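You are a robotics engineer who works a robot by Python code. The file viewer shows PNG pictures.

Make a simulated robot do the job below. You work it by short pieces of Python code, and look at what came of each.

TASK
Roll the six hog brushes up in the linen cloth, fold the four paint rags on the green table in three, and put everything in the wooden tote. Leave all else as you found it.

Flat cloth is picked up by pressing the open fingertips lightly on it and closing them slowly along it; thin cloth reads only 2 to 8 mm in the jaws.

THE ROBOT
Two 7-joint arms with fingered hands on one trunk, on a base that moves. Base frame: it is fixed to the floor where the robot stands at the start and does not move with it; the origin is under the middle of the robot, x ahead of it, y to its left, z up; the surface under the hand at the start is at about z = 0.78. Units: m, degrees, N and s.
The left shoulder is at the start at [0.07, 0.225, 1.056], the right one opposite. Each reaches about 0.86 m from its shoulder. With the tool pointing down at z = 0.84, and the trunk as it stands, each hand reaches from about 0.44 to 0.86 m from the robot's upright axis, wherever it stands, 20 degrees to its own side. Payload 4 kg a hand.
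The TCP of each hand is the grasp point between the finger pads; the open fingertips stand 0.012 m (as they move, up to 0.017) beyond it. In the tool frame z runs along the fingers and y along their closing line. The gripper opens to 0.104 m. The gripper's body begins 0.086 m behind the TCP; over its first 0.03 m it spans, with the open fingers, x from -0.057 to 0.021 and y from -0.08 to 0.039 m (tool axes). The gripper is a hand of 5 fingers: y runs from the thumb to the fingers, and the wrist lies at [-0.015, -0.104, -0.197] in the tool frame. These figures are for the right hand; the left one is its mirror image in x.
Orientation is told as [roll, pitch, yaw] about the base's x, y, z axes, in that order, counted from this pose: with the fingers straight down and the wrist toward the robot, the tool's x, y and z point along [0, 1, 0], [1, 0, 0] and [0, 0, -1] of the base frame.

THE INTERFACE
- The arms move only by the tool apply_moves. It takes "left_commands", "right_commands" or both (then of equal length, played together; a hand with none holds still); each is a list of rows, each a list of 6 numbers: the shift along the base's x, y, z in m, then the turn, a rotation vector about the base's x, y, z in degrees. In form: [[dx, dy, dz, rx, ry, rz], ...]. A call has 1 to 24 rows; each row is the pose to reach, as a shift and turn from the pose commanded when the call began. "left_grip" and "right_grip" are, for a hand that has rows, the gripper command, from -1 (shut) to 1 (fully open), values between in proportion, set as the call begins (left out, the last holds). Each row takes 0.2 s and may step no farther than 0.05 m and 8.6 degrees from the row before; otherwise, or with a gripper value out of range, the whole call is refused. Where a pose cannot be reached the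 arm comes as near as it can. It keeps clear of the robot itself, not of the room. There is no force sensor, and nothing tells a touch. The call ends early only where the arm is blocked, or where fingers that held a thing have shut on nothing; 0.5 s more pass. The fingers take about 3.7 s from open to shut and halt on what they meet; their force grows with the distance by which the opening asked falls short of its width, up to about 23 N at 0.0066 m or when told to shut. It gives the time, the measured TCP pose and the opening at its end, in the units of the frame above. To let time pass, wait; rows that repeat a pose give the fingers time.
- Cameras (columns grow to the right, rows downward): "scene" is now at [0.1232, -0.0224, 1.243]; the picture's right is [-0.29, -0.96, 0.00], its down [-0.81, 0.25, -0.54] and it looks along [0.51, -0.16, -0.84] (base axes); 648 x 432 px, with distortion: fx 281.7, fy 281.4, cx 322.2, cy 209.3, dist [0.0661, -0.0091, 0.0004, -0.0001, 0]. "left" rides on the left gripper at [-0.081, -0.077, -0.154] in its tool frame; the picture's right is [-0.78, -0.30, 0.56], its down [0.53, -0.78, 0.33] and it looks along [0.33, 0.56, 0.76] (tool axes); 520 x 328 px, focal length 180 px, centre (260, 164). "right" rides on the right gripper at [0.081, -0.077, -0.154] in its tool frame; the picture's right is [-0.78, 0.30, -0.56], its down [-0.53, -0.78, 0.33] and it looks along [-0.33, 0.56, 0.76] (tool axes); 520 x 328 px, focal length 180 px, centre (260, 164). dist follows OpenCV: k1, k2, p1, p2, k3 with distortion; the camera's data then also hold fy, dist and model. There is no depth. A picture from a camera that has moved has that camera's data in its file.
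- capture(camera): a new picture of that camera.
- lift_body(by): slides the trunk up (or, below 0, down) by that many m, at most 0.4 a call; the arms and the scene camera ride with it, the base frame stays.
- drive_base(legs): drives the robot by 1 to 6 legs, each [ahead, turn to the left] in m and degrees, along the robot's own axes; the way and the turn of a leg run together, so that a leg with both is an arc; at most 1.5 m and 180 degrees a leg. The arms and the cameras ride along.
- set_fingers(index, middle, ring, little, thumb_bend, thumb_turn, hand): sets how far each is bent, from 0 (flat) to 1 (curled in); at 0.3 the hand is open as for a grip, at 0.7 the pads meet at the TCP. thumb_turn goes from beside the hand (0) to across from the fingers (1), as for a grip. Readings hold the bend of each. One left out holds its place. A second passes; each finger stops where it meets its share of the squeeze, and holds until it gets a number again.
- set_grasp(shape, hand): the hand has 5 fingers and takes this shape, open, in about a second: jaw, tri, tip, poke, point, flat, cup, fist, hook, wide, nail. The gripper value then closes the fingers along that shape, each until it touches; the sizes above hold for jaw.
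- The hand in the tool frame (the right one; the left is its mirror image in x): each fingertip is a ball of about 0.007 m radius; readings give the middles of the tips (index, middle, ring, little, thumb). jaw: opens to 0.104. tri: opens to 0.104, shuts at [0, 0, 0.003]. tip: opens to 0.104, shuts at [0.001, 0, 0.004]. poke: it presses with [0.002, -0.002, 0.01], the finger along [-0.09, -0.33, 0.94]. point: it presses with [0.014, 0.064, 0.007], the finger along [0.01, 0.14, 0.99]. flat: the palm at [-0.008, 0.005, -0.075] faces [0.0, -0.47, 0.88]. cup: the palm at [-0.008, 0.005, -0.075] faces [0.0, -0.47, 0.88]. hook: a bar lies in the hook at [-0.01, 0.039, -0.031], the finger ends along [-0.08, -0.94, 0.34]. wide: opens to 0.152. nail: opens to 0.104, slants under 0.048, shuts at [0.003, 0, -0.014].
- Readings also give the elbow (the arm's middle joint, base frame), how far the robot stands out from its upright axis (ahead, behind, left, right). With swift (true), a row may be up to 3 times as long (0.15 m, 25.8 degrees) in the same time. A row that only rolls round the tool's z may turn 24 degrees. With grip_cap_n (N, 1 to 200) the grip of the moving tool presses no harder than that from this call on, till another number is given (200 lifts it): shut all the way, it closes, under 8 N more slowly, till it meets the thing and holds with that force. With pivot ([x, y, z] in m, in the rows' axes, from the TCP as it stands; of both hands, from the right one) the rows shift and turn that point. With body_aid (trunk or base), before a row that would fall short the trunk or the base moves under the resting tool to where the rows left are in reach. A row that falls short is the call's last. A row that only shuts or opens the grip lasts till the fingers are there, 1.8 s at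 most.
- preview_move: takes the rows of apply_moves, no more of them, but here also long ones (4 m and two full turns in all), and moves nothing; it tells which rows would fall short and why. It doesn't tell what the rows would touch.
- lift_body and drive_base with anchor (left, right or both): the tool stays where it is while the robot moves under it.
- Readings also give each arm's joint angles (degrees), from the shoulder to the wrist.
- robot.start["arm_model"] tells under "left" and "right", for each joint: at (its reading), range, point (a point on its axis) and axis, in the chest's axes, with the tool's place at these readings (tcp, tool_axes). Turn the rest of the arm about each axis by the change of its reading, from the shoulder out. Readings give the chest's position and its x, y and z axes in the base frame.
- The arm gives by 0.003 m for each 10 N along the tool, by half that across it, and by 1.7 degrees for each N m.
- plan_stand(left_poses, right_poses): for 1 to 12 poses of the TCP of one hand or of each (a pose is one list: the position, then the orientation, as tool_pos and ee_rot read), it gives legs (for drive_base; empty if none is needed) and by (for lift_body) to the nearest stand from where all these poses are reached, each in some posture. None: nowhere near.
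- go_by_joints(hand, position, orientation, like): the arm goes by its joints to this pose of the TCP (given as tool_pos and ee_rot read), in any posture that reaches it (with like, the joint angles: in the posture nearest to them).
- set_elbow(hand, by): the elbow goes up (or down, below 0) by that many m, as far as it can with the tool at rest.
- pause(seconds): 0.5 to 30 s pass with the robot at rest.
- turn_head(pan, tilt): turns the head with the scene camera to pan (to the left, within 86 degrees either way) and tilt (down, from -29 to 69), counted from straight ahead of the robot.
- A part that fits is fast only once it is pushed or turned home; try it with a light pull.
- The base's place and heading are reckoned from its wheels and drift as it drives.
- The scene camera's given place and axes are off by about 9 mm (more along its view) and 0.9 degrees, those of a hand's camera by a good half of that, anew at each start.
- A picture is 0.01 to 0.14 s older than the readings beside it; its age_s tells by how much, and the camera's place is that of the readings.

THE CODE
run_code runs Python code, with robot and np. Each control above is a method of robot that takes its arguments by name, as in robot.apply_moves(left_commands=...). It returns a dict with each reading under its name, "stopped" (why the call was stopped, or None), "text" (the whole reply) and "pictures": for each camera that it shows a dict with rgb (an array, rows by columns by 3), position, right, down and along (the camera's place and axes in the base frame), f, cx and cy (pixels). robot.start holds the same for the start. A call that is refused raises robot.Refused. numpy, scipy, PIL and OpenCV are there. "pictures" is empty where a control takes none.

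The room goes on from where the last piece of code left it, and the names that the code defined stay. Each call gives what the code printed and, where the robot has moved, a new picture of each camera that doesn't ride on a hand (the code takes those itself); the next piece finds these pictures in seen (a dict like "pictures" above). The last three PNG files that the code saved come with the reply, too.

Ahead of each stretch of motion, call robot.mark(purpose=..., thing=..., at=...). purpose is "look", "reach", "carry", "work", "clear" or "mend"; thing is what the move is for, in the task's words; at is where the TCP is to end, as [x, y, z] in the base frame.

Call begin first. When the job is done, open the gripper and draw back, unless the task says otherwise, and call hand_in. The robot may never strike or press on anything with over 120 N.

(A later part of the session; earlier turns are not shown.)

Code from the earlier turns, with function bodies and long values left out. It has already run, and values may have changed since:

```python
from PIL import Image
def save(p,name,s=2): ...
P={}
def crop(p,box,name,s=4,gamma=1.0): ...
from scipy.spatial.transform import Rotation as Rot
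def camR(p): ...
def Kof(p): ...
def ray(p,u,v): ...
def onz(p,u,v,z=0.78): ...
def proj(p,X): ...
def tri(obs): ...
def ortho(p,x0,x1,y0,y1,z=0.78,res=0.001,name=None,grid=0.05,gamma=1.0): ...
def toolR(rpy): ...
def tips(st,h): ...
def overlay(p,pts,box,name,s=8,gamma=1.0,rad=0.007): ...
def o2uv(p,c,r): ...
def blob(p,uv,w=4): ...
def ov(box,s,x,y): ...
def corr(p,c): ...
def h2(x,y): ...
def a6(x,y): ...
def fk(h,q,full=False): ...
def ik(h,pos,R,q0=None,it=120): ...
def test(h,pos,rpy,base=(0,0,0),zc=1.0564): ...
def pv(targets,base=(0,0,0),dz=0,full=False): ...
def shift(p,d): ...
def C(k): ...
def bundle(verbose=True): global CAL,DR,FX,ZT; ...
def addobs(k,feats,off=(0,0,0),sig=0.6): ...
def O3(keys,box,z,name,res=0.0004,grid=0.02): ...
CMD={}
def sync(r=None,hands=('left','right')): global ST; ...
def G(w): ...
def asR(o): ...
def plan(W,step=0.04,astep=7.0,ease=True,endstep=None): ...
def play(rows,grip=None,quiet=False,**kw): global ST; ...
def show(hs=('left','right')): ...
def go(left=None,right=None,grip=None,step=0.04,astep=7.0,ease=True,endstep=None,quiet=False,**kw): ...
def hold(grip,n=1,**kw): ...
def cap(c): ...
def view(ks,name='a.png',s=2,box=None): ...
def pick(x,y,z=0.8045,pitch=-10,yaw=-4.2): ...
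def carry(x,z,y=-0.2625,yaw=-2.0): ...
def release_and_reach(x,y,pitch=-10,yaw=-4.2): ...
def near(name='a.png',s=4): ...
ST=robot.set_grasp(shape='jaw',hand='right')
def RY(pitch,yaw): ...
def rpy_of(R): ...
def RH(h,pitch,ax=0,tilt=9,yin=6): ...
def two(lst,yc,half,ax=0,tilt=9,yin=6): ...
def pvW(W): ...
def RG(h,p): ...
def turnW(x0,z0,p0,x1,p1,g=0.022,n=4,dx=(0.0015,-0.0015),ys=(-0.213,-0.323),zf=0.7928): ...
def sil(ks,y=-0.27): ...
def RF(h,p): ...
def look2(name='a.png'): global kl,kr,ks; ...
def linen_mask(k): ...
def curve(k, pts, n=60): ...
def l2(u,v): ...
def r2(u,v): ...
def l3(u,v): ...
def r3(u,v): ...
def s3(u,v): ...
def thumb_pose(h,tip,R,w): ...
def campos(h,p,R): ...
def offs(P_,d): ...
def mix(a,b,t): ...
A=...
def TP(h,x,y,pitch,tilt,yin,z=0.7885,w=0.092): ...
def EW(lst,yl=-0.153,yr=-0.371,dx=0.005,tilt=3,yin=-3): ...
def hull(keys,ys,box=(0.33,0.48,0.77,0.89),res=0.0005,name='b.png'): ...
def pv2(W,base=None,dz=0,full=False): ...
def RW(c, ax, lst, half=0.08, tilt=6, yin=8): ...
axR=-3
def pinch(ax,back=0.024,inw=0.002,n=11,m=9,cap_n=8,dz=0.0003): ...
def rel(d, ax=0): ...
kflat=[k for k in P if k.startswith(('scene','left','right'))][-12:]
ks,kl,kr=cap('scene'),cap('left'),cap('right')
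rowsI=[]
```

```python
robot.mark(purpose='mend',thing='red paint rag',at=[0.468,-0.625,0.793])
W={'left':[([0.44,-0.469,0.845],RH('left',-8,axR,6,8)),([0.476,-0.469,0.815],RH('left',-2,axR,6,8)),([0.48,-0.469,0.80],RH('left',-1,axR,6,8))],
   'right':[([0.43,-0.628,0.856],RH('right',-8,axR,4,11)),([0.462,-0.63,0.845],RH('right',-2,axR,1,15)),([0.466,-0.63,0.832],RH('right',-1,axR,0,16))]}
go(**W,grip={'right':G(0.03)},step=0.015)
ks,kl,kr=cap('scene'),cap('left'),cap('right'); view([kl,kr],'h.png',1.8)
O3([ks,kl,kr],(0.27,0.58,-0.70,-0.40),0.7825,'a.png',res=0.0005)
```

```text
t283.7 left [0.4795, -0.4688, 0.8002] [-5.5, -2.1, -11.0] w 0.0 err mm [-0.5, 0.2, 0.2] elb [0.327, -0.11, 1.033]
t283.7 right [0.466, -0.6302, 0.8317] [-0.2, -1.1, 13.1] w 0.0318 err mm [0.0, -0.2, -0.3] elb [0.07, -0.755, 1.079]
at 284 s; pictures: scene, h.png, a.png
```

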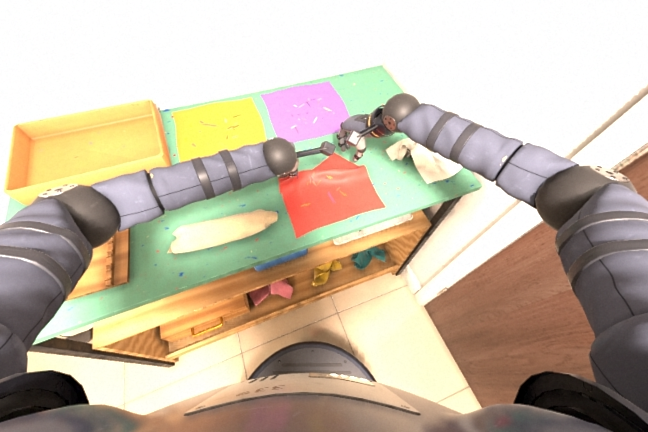

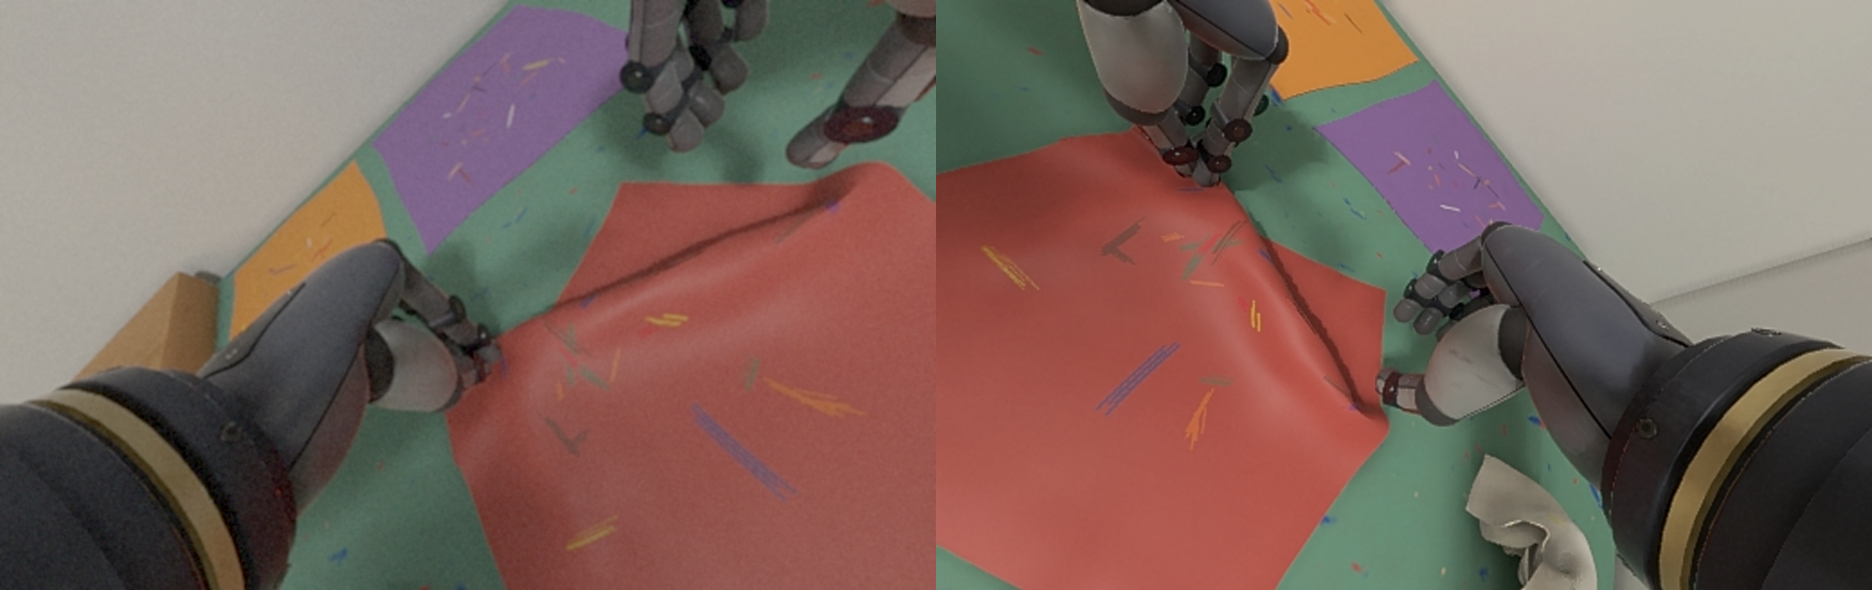

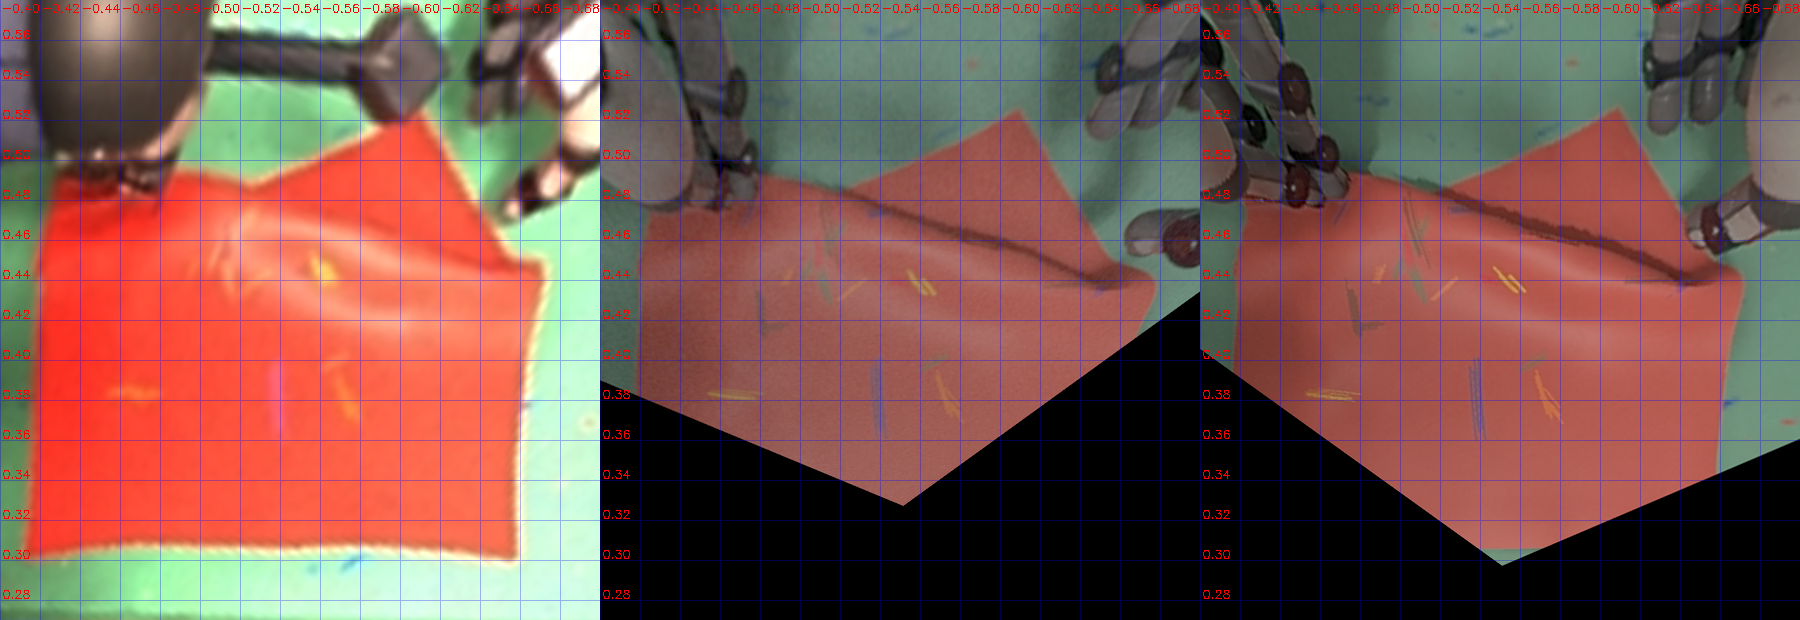

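```python
robot.mark(purpose='mend',thing='red paint rag',at=[0.49,-0.602,0.793])
Rc=RH('right',-1,0,0,10)
W={'left':[([0.46,-0.462,0.83],RH('left',-6,axR,6,8)),([0.425,-0.458,0.855],RH('left',-12,axR,7,10)),([0.41,-0.456,0.858],RH('left',-14,axR,8,10))],
   'right':[([0.478,-0.622,0.83],RH('right',-1,0,0,12)),([0.488,-0.607,0.822],Rc),([0.4904,-0.6022,0.81],Rc)]}
go(**W,step=0.015)
ks,kl,kr=cap('scene'),cap('left'),cap('right'); view([kl,kr],'h.png',1.8)
O3([ks,kl,kr],(0.27,0.58,-0.70,-0.40),0.7825,'a.png',res=0.0005)
print(tips(ST,'right').round(4).tolist())
```

```text
t285.7 left [0.4102, -0.456, 0.8579] [-5.6, -15.2, -13.0] w 0.0 err mm [0.2, 0.0, -0.1] elb [0.325, -0.083, 1.032]
t285.7 right [0.4901, -0.6027, 0.8099] [-0.1, -0.9, 10.0] w 0.0318 err mm [-0.3, -0.5, -0.1] elb [0.095, -0.723, 1.067]
[[0.511, -0.5932, 0.8059], [0.5139, -0.6093, 0.8061], [0.5164, -0.6257, 0.8102], [0.5219, -0.641, 0.8229], [0.4681, -0.6064, 0.8065]]
at 286 s; pictures: scene, h.png, a.png
```

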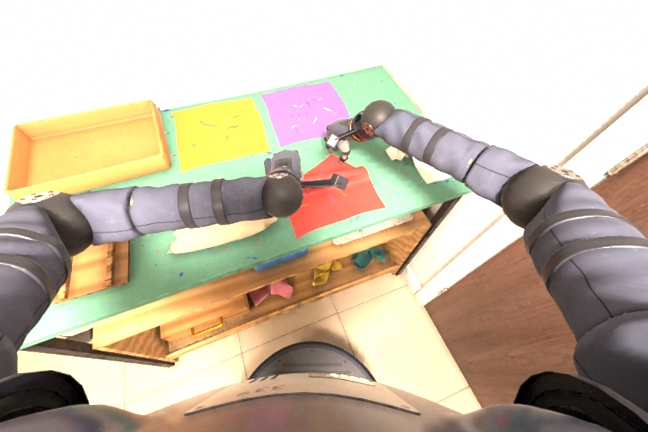

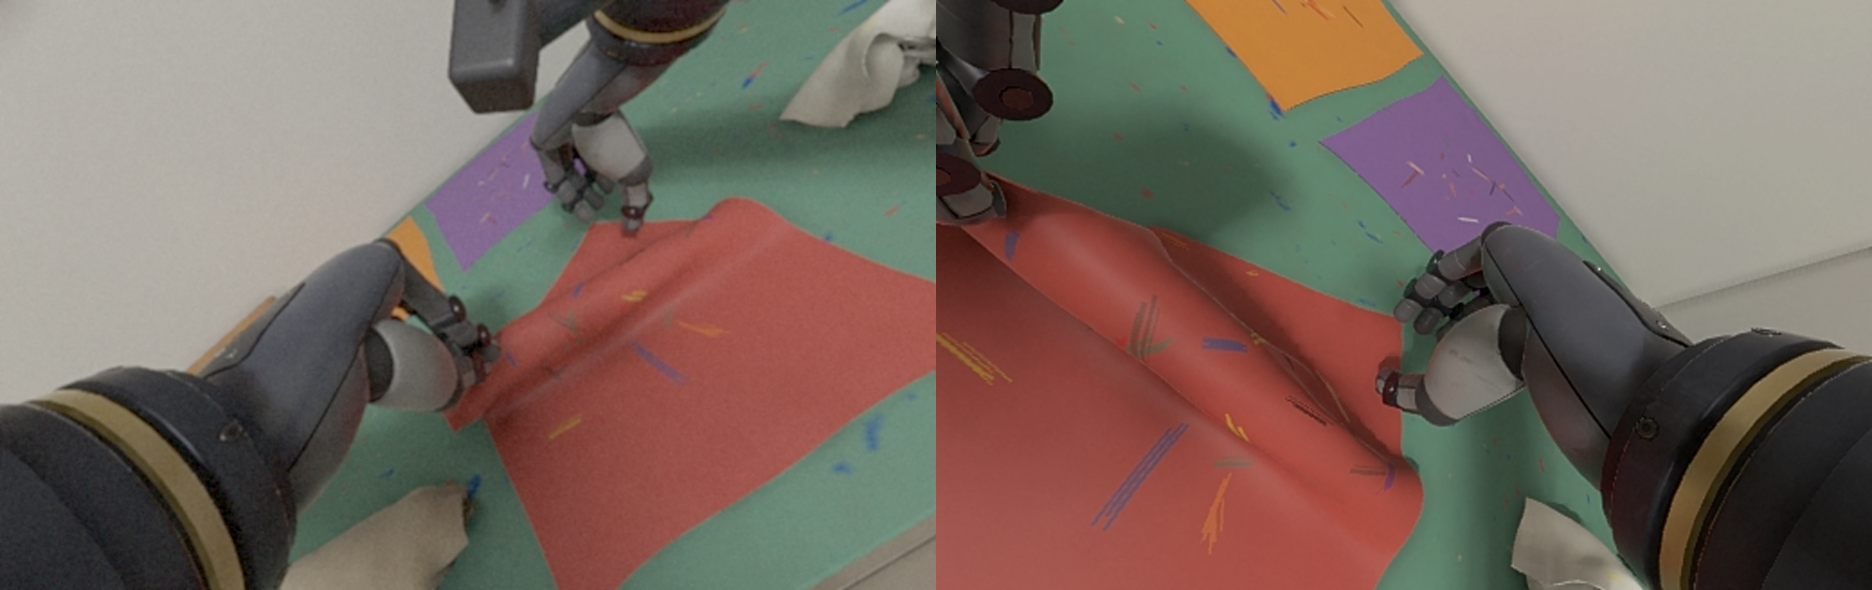

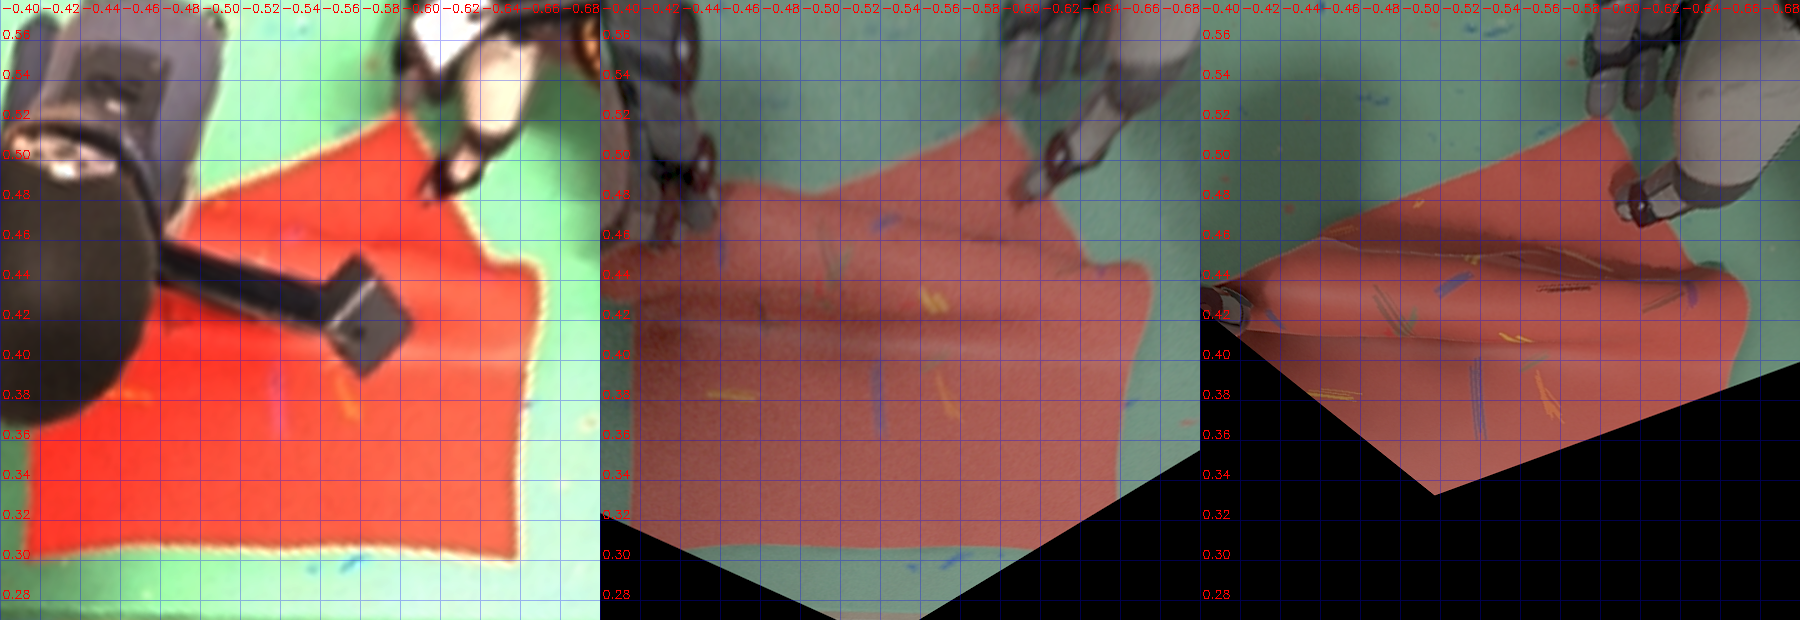

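```python
go(right=[([0.4875,-0.5945,0.798],Rc),([0.4875,-0.5945,0.793],Rc)],step=0.006,endstep=0.002)
print(tips(ST,'right').round(4).tolist())
def zoomR(h='right',s=6):
    k=cap(h); return overlay(P[k],[],(200,140,320,260) if h=='right' else (200,140,320,260),None,s,0.7)
ims=[zoomR(s=5)]
rows=np.zeros((8,6)); rows[:,2]=0.0006*np.minimum(1,np.arange(1,9)/5)
play({'right':rows},{'right':-1},grip_cap_n=6); print(tips(ST,'right').round(4).tolist())
ims.append(zoomR(s=5)); k1=cap('left')
go(right=[([0.4875,-0.60,0.815],Rc)],step=0.007); print(tips(ST,'right').round(4).tolist())
ims.append(zoomR(s=5)); k2=cap('left')
Image.fromarray(np.hstack(ims)).save('a.png')
Image.fromarray(np.hstack([overlay(P[k],[],(280,70,400,170),None,7,0.6) for k in (k1,k2)])).save('b.png')
```

```text
t287.1 right [0.4873, -0.595, 0.7931] [-0.1, -0.9, 10.0] w 0.0318 err mm [-0.2, -0.5, 0.1] elb [0.094, -0.717, 1.059]
[[0.5082, -0.5855, 0.7891], [0.5111, -0.6016, 0.7893], [0.5136, -0.618, 0.7934], [0.5191, -0.6333, 0.8061], [0.4653, -0.5987, 0.7897]]
t293.8 right [0.4874, -0.5949, 0.7937] [-0.1, -0.9, 10.0] w 0.0 err mm [-0.1, -0.4, 0.1] elb [0.095, -0.717, 1.059]
[[0.49, -0.5885, 0.7896], [0.4887, -0.6056, 0.79], [0.4928, -0.6225, 0.7936], [0.4956, -0.6372, 0.8057], [0.4825, -0.5959, 0.7905]]
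t295.5 right [0.4872, -0.6004, 0.8152] [-0.1, -0.9, 10.0] w 0.0 err mm [-0.3, -0.4, 0.2] elb [0.092, -0.726, 1.068]
[[0.4898, -0.594, 0.8111], [0.492, -0.6107, 0.8111], [0.4957, -0.6273, 0.8149], [0.4997, -0.6415, 0.8276], [0.4805, -0.6017, 0.8122]]
at 296 s; pictures: scene, a.png, b.png
```

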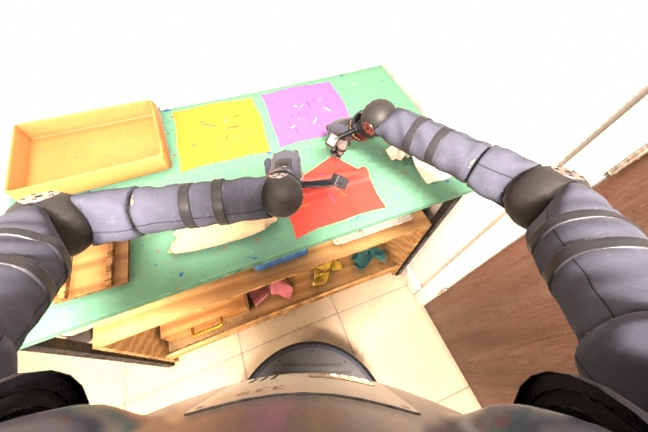

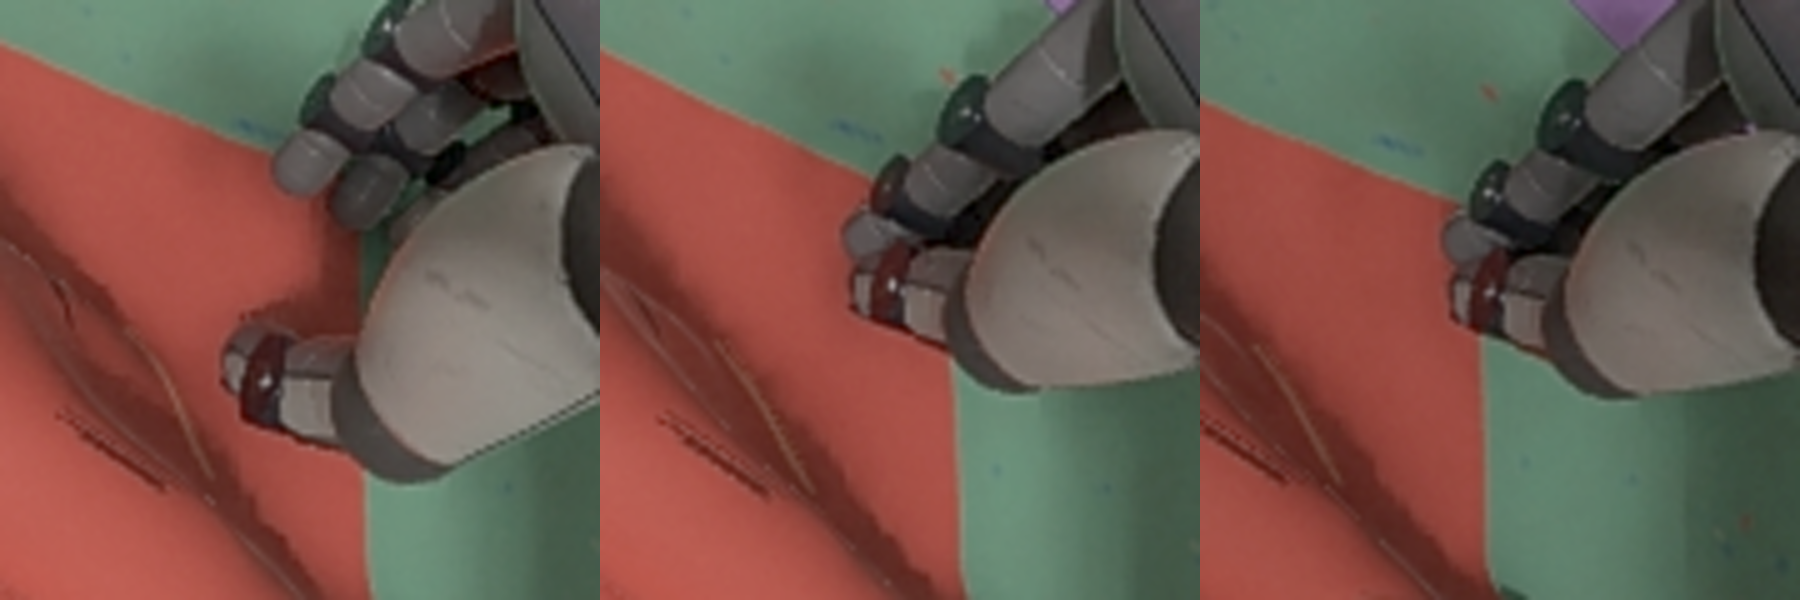

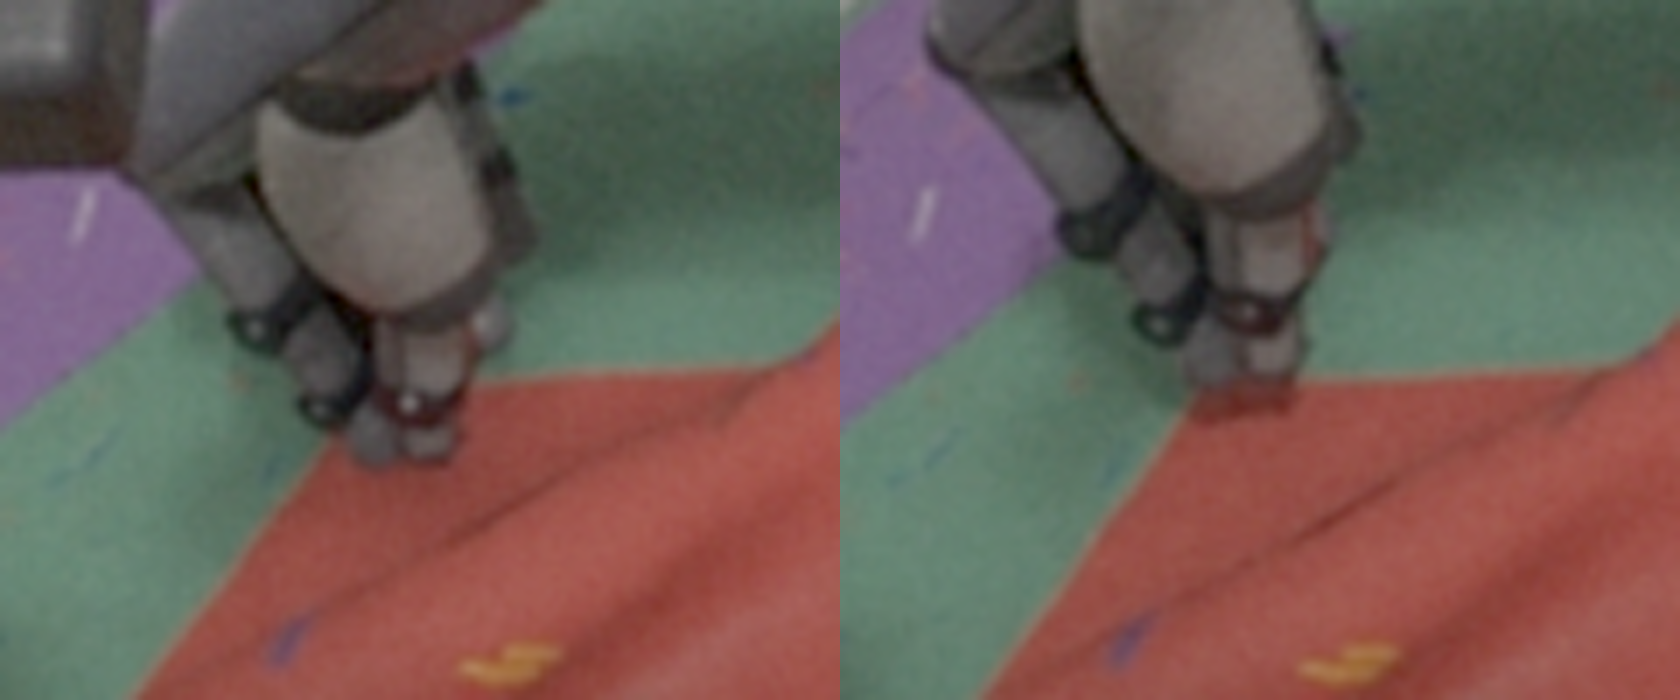

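```python
go(right=[([0.4875,-0.5955,0.80],Rc),([0.4875,-0.5945,0.7975],Rc)],grip={'right':G(0.03)},step=0.003,ease=False,quiet=True)
go(right=[([0.4875,-0.5945,0.7912],Rc)],step=0.004,endstep=0.002)
print(tips(ST,'right').round(4).tolist())
k0=cap('right')
rows=np.zeros((8,6))
play({'right':rows},{'right':-1},grip_cap_n=6); print(tips(ST,'right').round(4).tolist())
k1,k1r=cap('left'),cap('right')
go(right=[([0.4875,-0.60,0.812],Rc)],step=0.007); print(tips(ST,'right').round(4).tolist())
k2,k2r=cap('left'),cap('right')
Image.fromarray(np.hstack([overlay(P[k],[],(200,140,320,260),None,5,0.7) for k in (k0,k1r,k2r)])).save('a.png')
Image.fromarray(np.hstack([overlay(P[k],[],(280,70,400,170),None,7,0.6) for k in (k1,k2)])).save('b.png')
```

```text
t300.3 right [0.4875, -0.5949, 0.7929] [-0.1, -0.9, 10.0] w 0.0307 err mm [0.0, -0.4, 1.7] elb [0.096, -0.717, 1.061]
[[0.5085, -0.5853, 0.7893], [0.5109, -0.6018, 0.7893], [0.513, -0.6191, 0.7932], [0.519, -0.6321, 0.8048], [0.465, -0.5983, 0.7899]]
t303.7 right [0.4877, -0.5942, 0.7921] [-0.1, -0.9, 10.1] w 0.0 err mm [0.2, 0.3, 0.9] elb [0.096, -0.717, 1.06]
[[0.4881, -0.5891, 0.7891], [0.4877, -0.6055, 0.7887], [0.4922, -0.621, 0.7918], [0.496, -0.6357, 0.8047], [0.479, -0.5956, 0.7902]]
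t305.0 right [0.4872, -0.6003, 0.8118] [-0.1, -0.9, 10.0] w 0.0 err mm [-0.3, -0.3, -0.2] elb [0.093, -0.725, 1.068]
[[0.4862, -0.5947, 0.8093], [0.49, -0.6108, 0.8095], [0.4945, -0.6268, 0.8119], [0.4996, -0.642, 0.8242], [0.4772, -0.6018, 0.8103]]
at 305 s; pictures: scene, a.png, b.png
```

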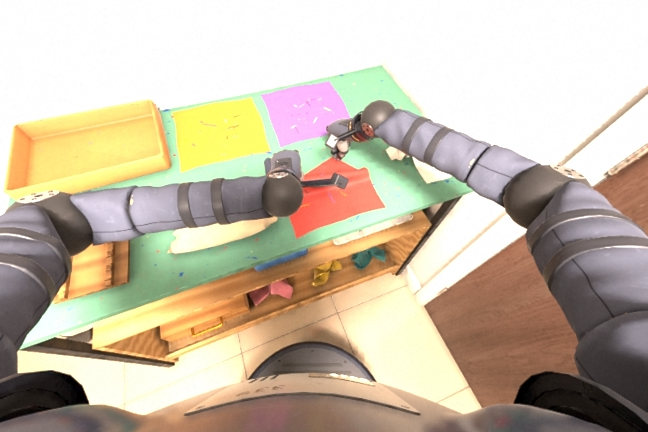

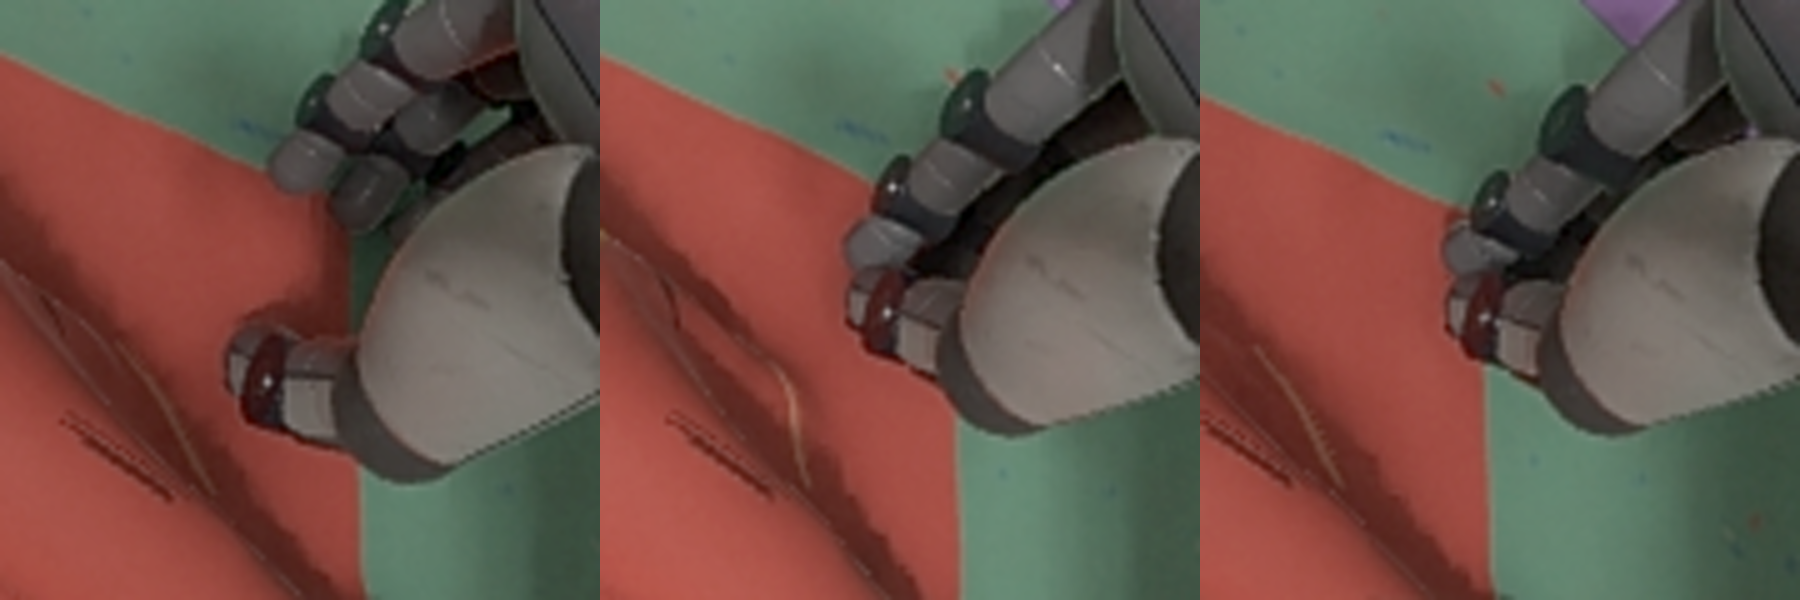

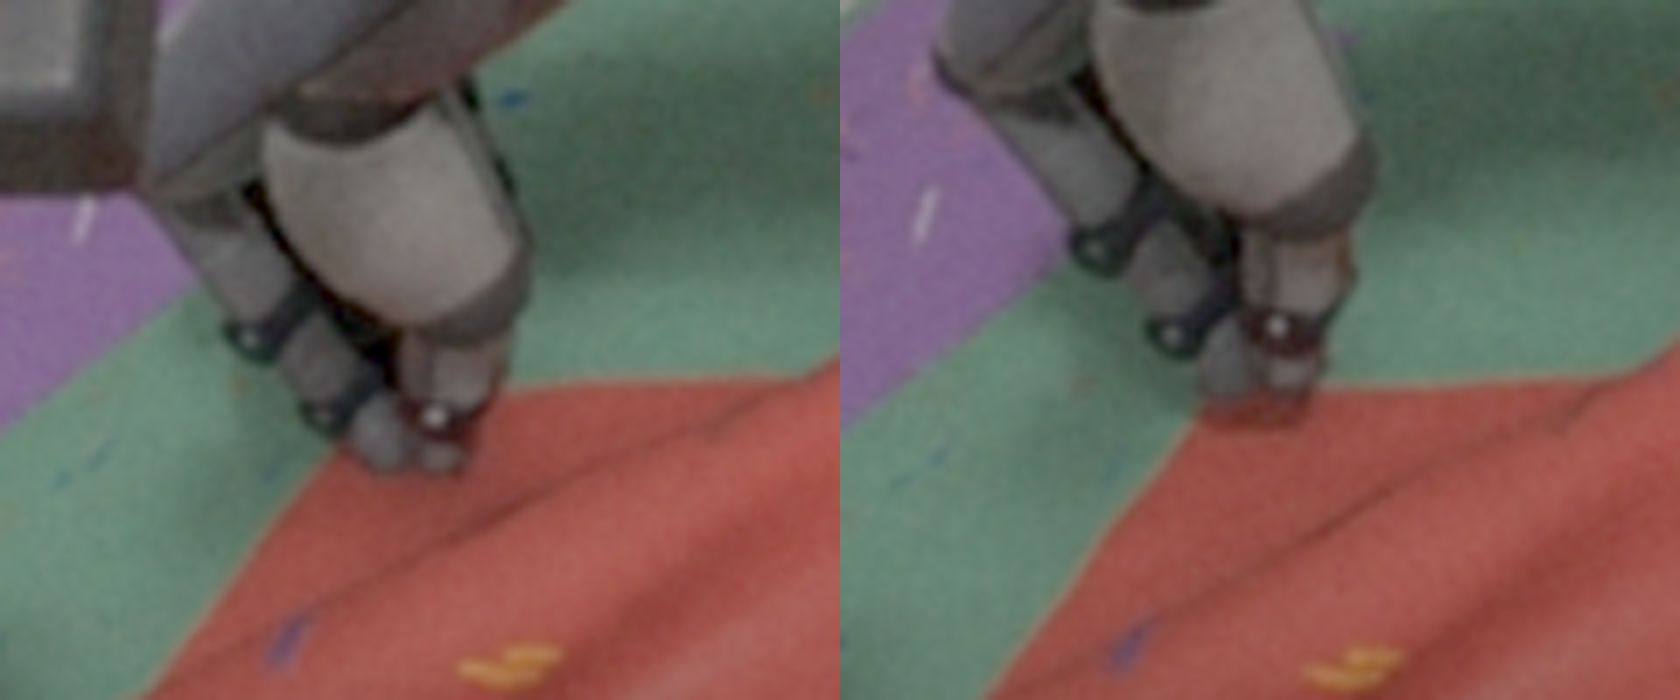

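```python
kl,kr=cap('left'),cap('right')
Image.fromarray(np.hstack([overlay(P[kl],[],(420,0,520,90),None,9,0.9),overlay(P[kr],[],(300,240,400,328),None,9,1.0)[:792].repeat(1,0) if False else np.pad(overlay(P[kr],[],(300,240,400,328),None,9,1.0),((0,18),(0,0),(0,0)))])).save('a.png')
Image.fromarray(overlay(P[kr],[],(0,60,290,300),None,5,0.7)).save('b.png')
print([k for k in P][-24:])
```

```text
['right204', 'scene205', 'left206', 'right207', 'left208', 'right209', 'scene210', 'left211', 'right212', 'scene213', 'left214', 'right215', 'right216', 'right217', 'left218', 'right219', 'left220', 'right221', 'left222', 'right223', 'left224', 'right225', 'left226', 'right227']
at 305 s; pictures: a.png, b.png
```

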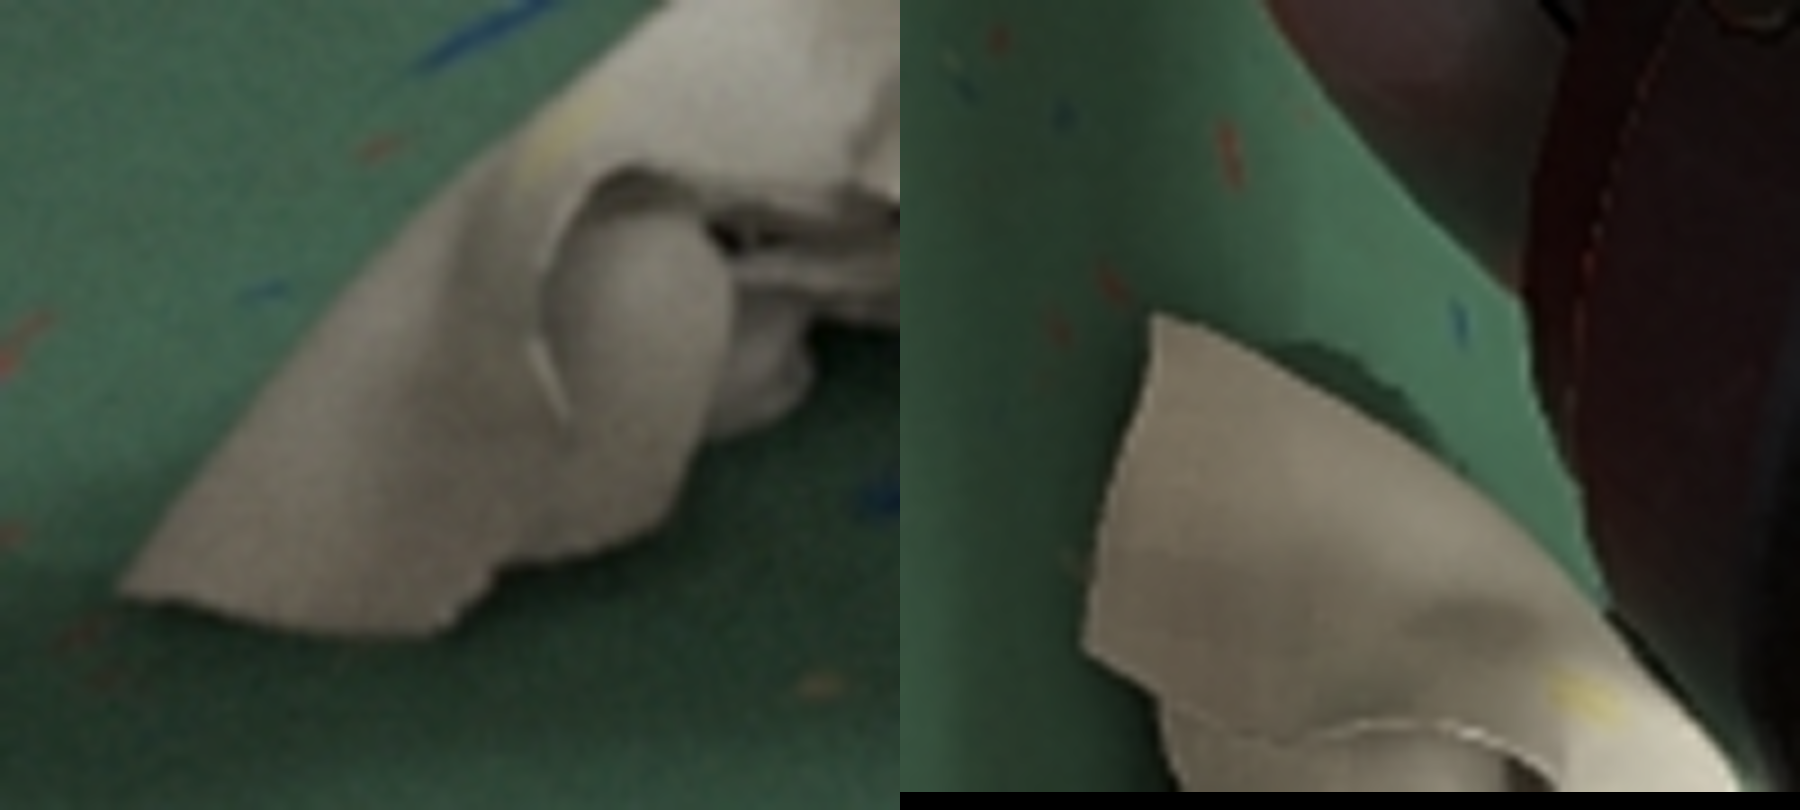

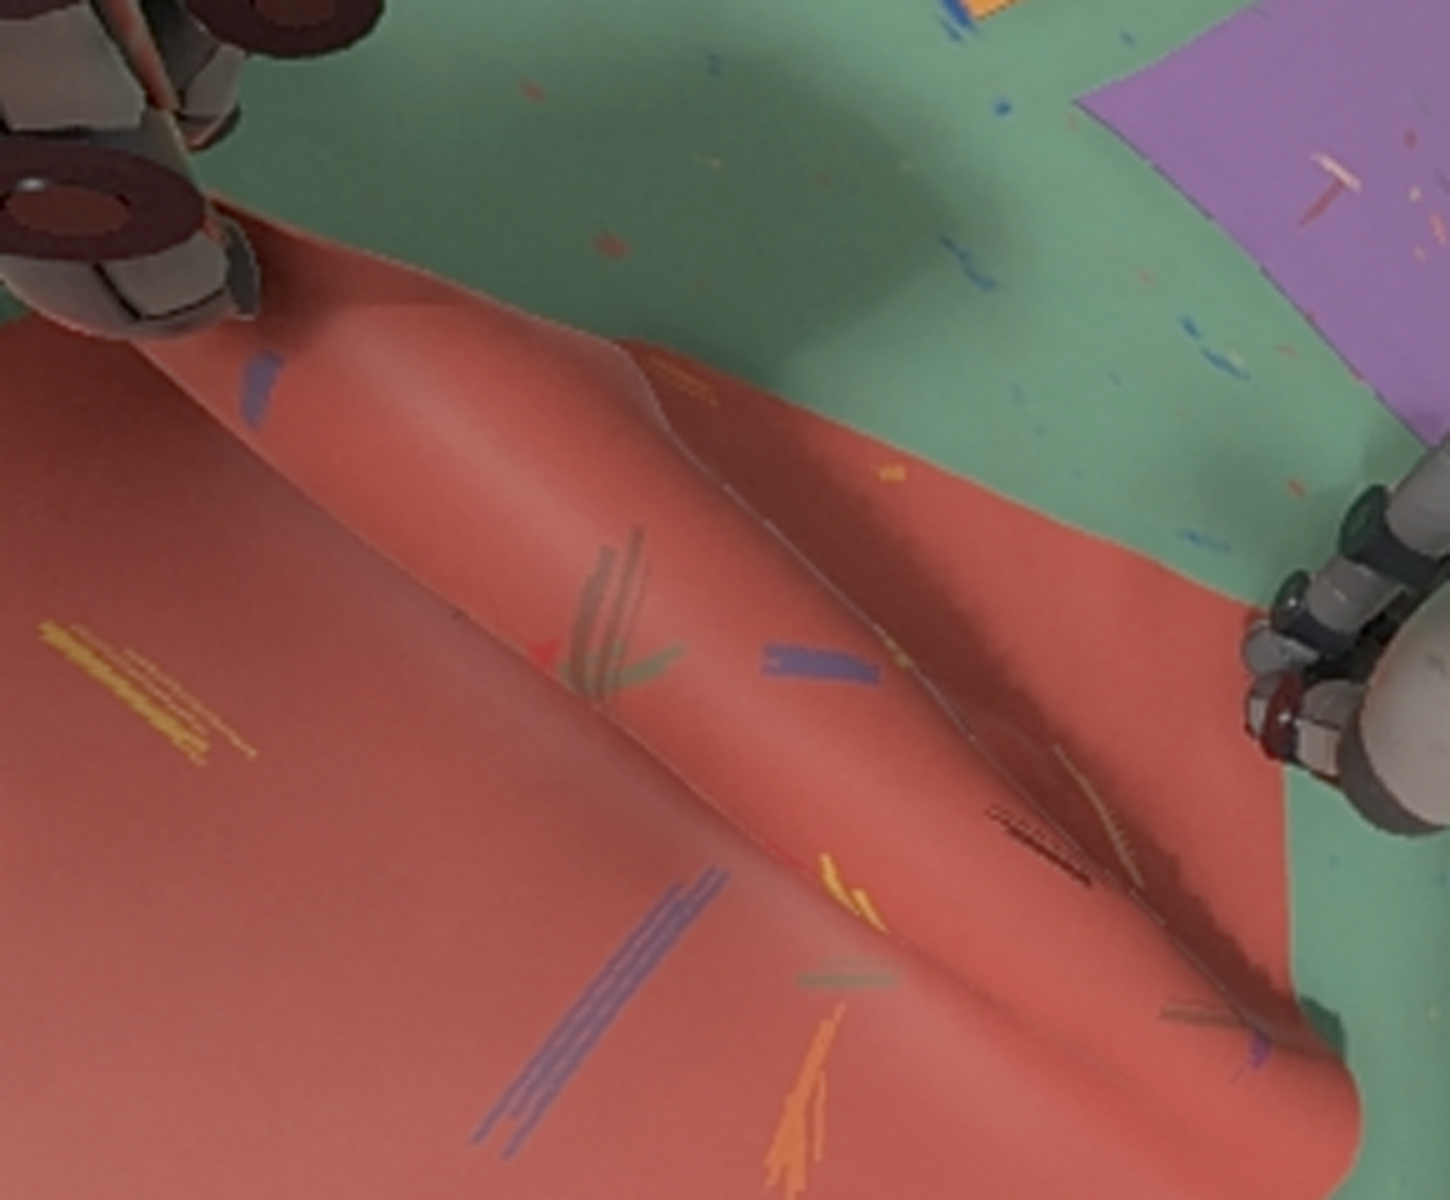

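```python
Image.fromarray(overlay(P['right201'],[],(100,90,310,250),None,8,0.7)).save('a.png')
Image.fromarray(np.hstack([ortho(C(k),0.39,0.54,-0.69,-0.41,z=0.7825,res=0.00031,grid=0.02,gamma=0.7) for k in ('right196','right199')])).save('b.png')
```

```text
at 305 s; pictures: a.png, b.png
```

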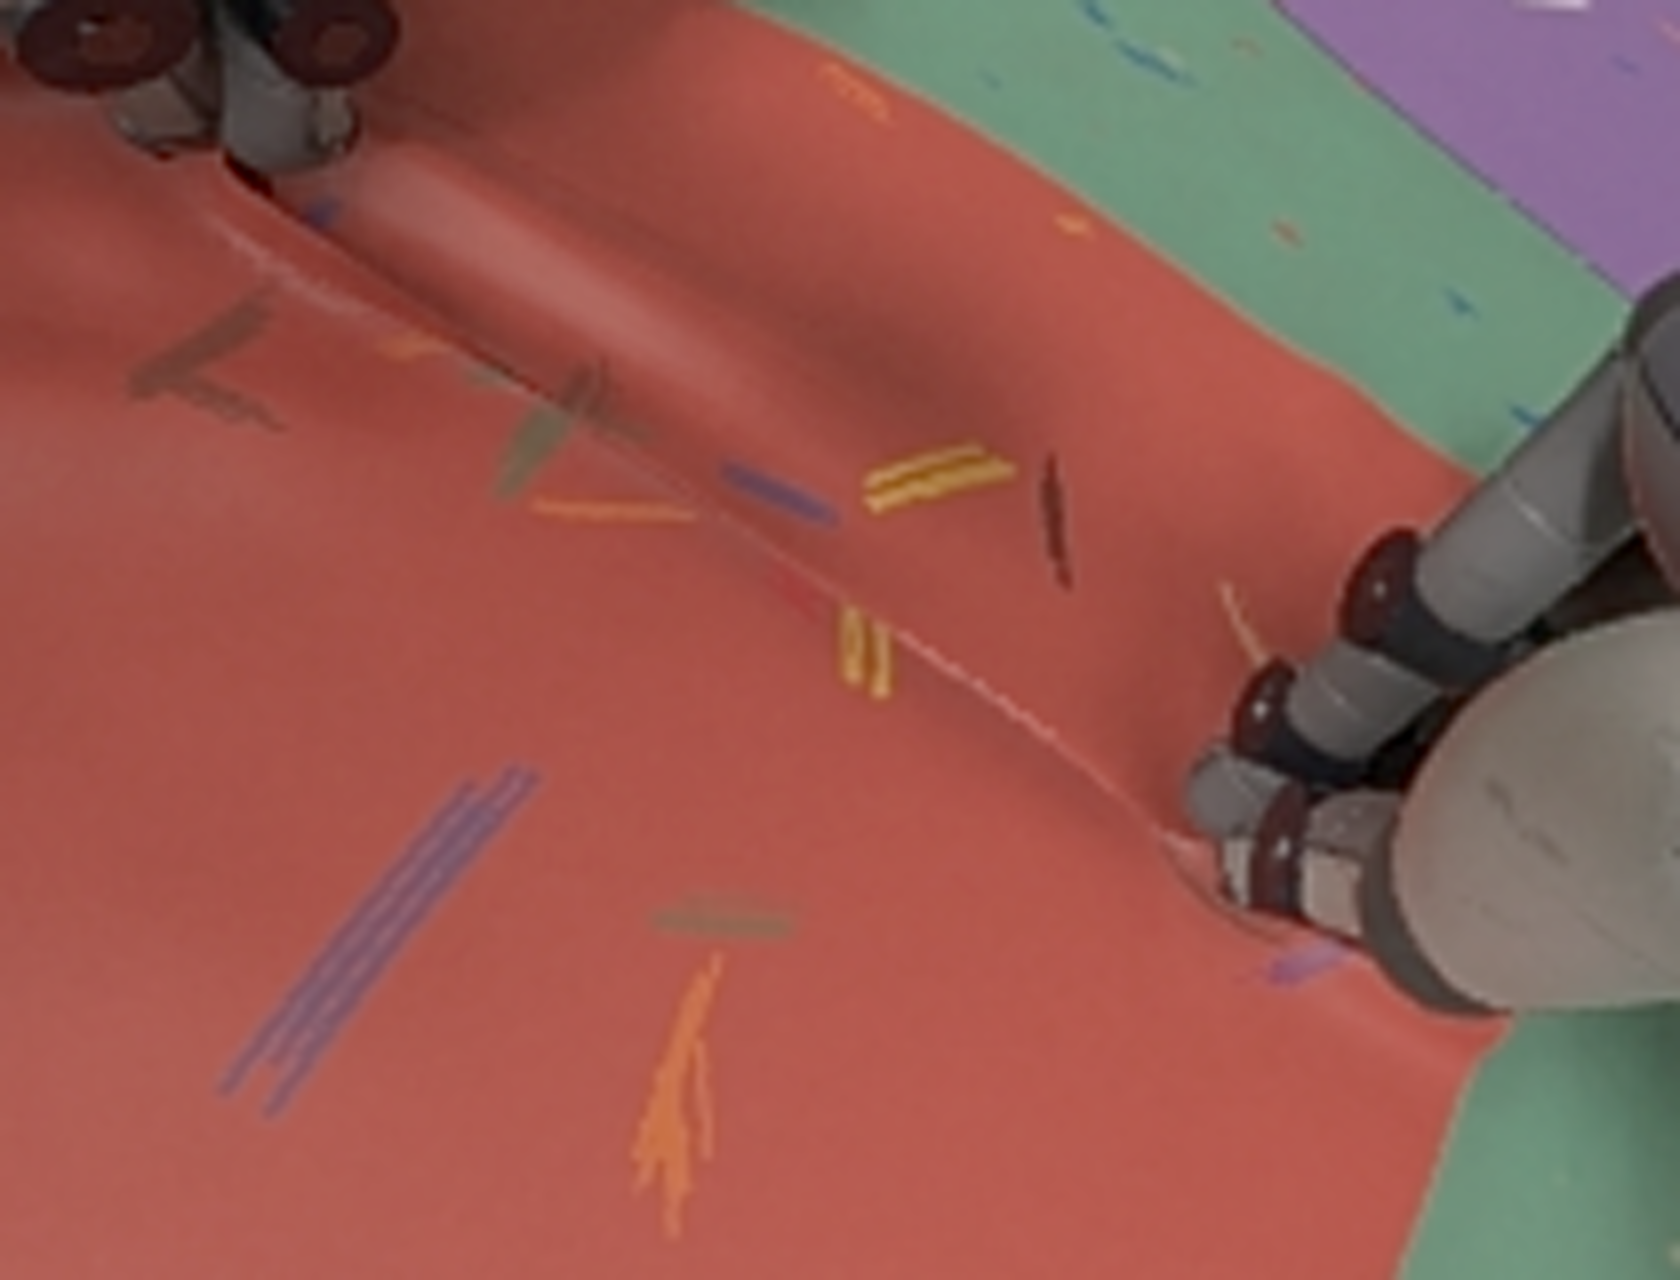

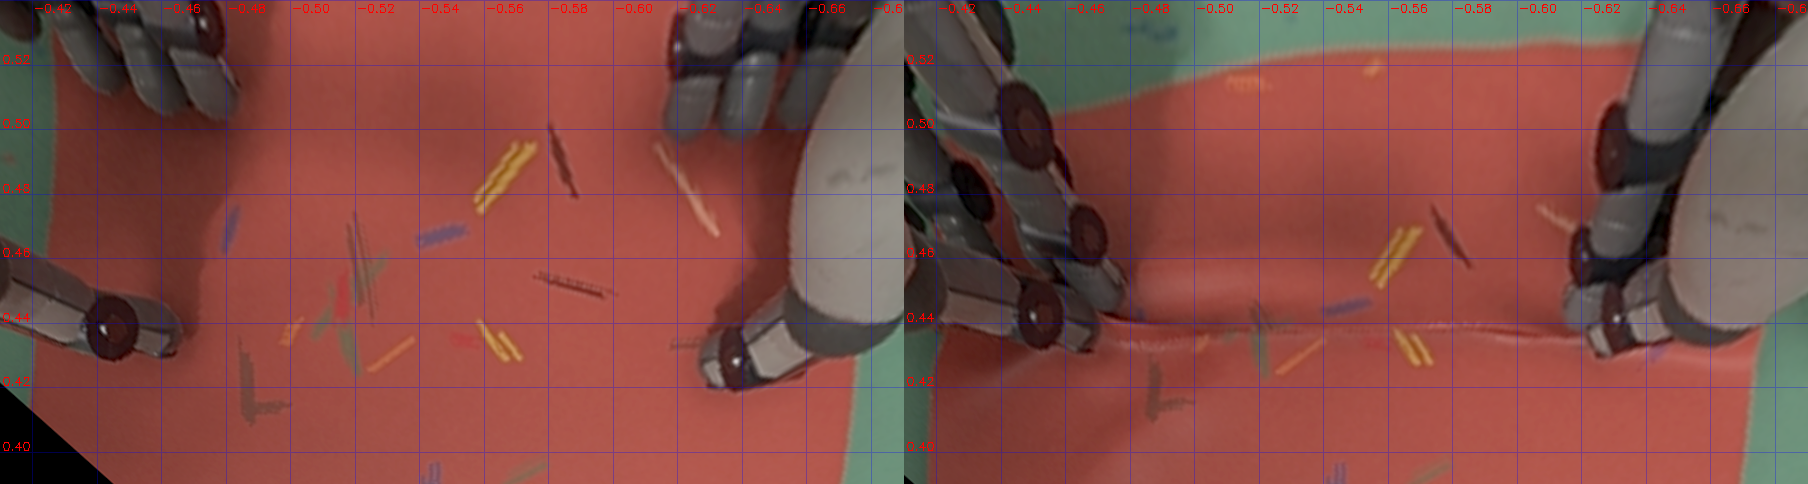

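```python
robot.mark(purpose='mend',thing='red paint rag',at=[0.447,-0.612,0.792])
go(right=[([0.47,-0.608,0.822],Rc),([0.449,-0.612,0.82],Rc),([0.447,-0.612,0.812],Rc)],grip={'right':G(0.062)},step=0.005,ease=False,quiet=True)
go(right=[([0.447,-0.612,0.7915],Rc)],step=0.008,endstep=0.002)
print(tips(ST,'right').round(4).tolist())
k0,k0l=cap('right'),cap('left')
rows=np.zeros((13,6))
play({'right':rows},{'right':-1},grip_cap_n=7); print(tips(ST,'right').round(4).tolist())
k1,k1r=cap('left'),cap('right')
Image.fromarray(np.hstack([overlay(P[k],[],(140,130,320,290),None,5,0.7) for k in (k0,k1r)])).save('a.png')
Image.fromarray(np.hstack([overlay(P[k],[],(290,50,450,170),None,5.5,0.6) for k in (k0l,k1)])).save('b.png')
```

```text
t308.7 right [0.4473, -0.6119, 0.7929] [-0.1, -0.9, 10.0] w 0.0611 err mm [0.3, 0.1, 1.4] elb [0.059, -0.75, 1.056]
[[0.4831, -0.6001, 0.7897], [0.4869, -0.6168, 0.7903], [0.4909, -0.6317, 0.7932], [0.4942, -0.6458, 0.8054], [0.4089, -0.6189, 0.7892]]
t314.2 right [0.4469, -0.6115, 0.7925] [0.0, -0.9, 10.0] w 0.0 err mm [-0.1, 0.5, 1.0] elb [0.059, -0.75, 1.056]
[[0.4422, -0.6058, 0.7907], [0.4469, -0.6231, 0.7894], [0.4512, -0.6382, 0.7918], [0.4551, -0.653, 0.8043], [0.4316, -0.6125, 0.7898]]
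at 314 s; pictures: scene, a.png, b.png
```

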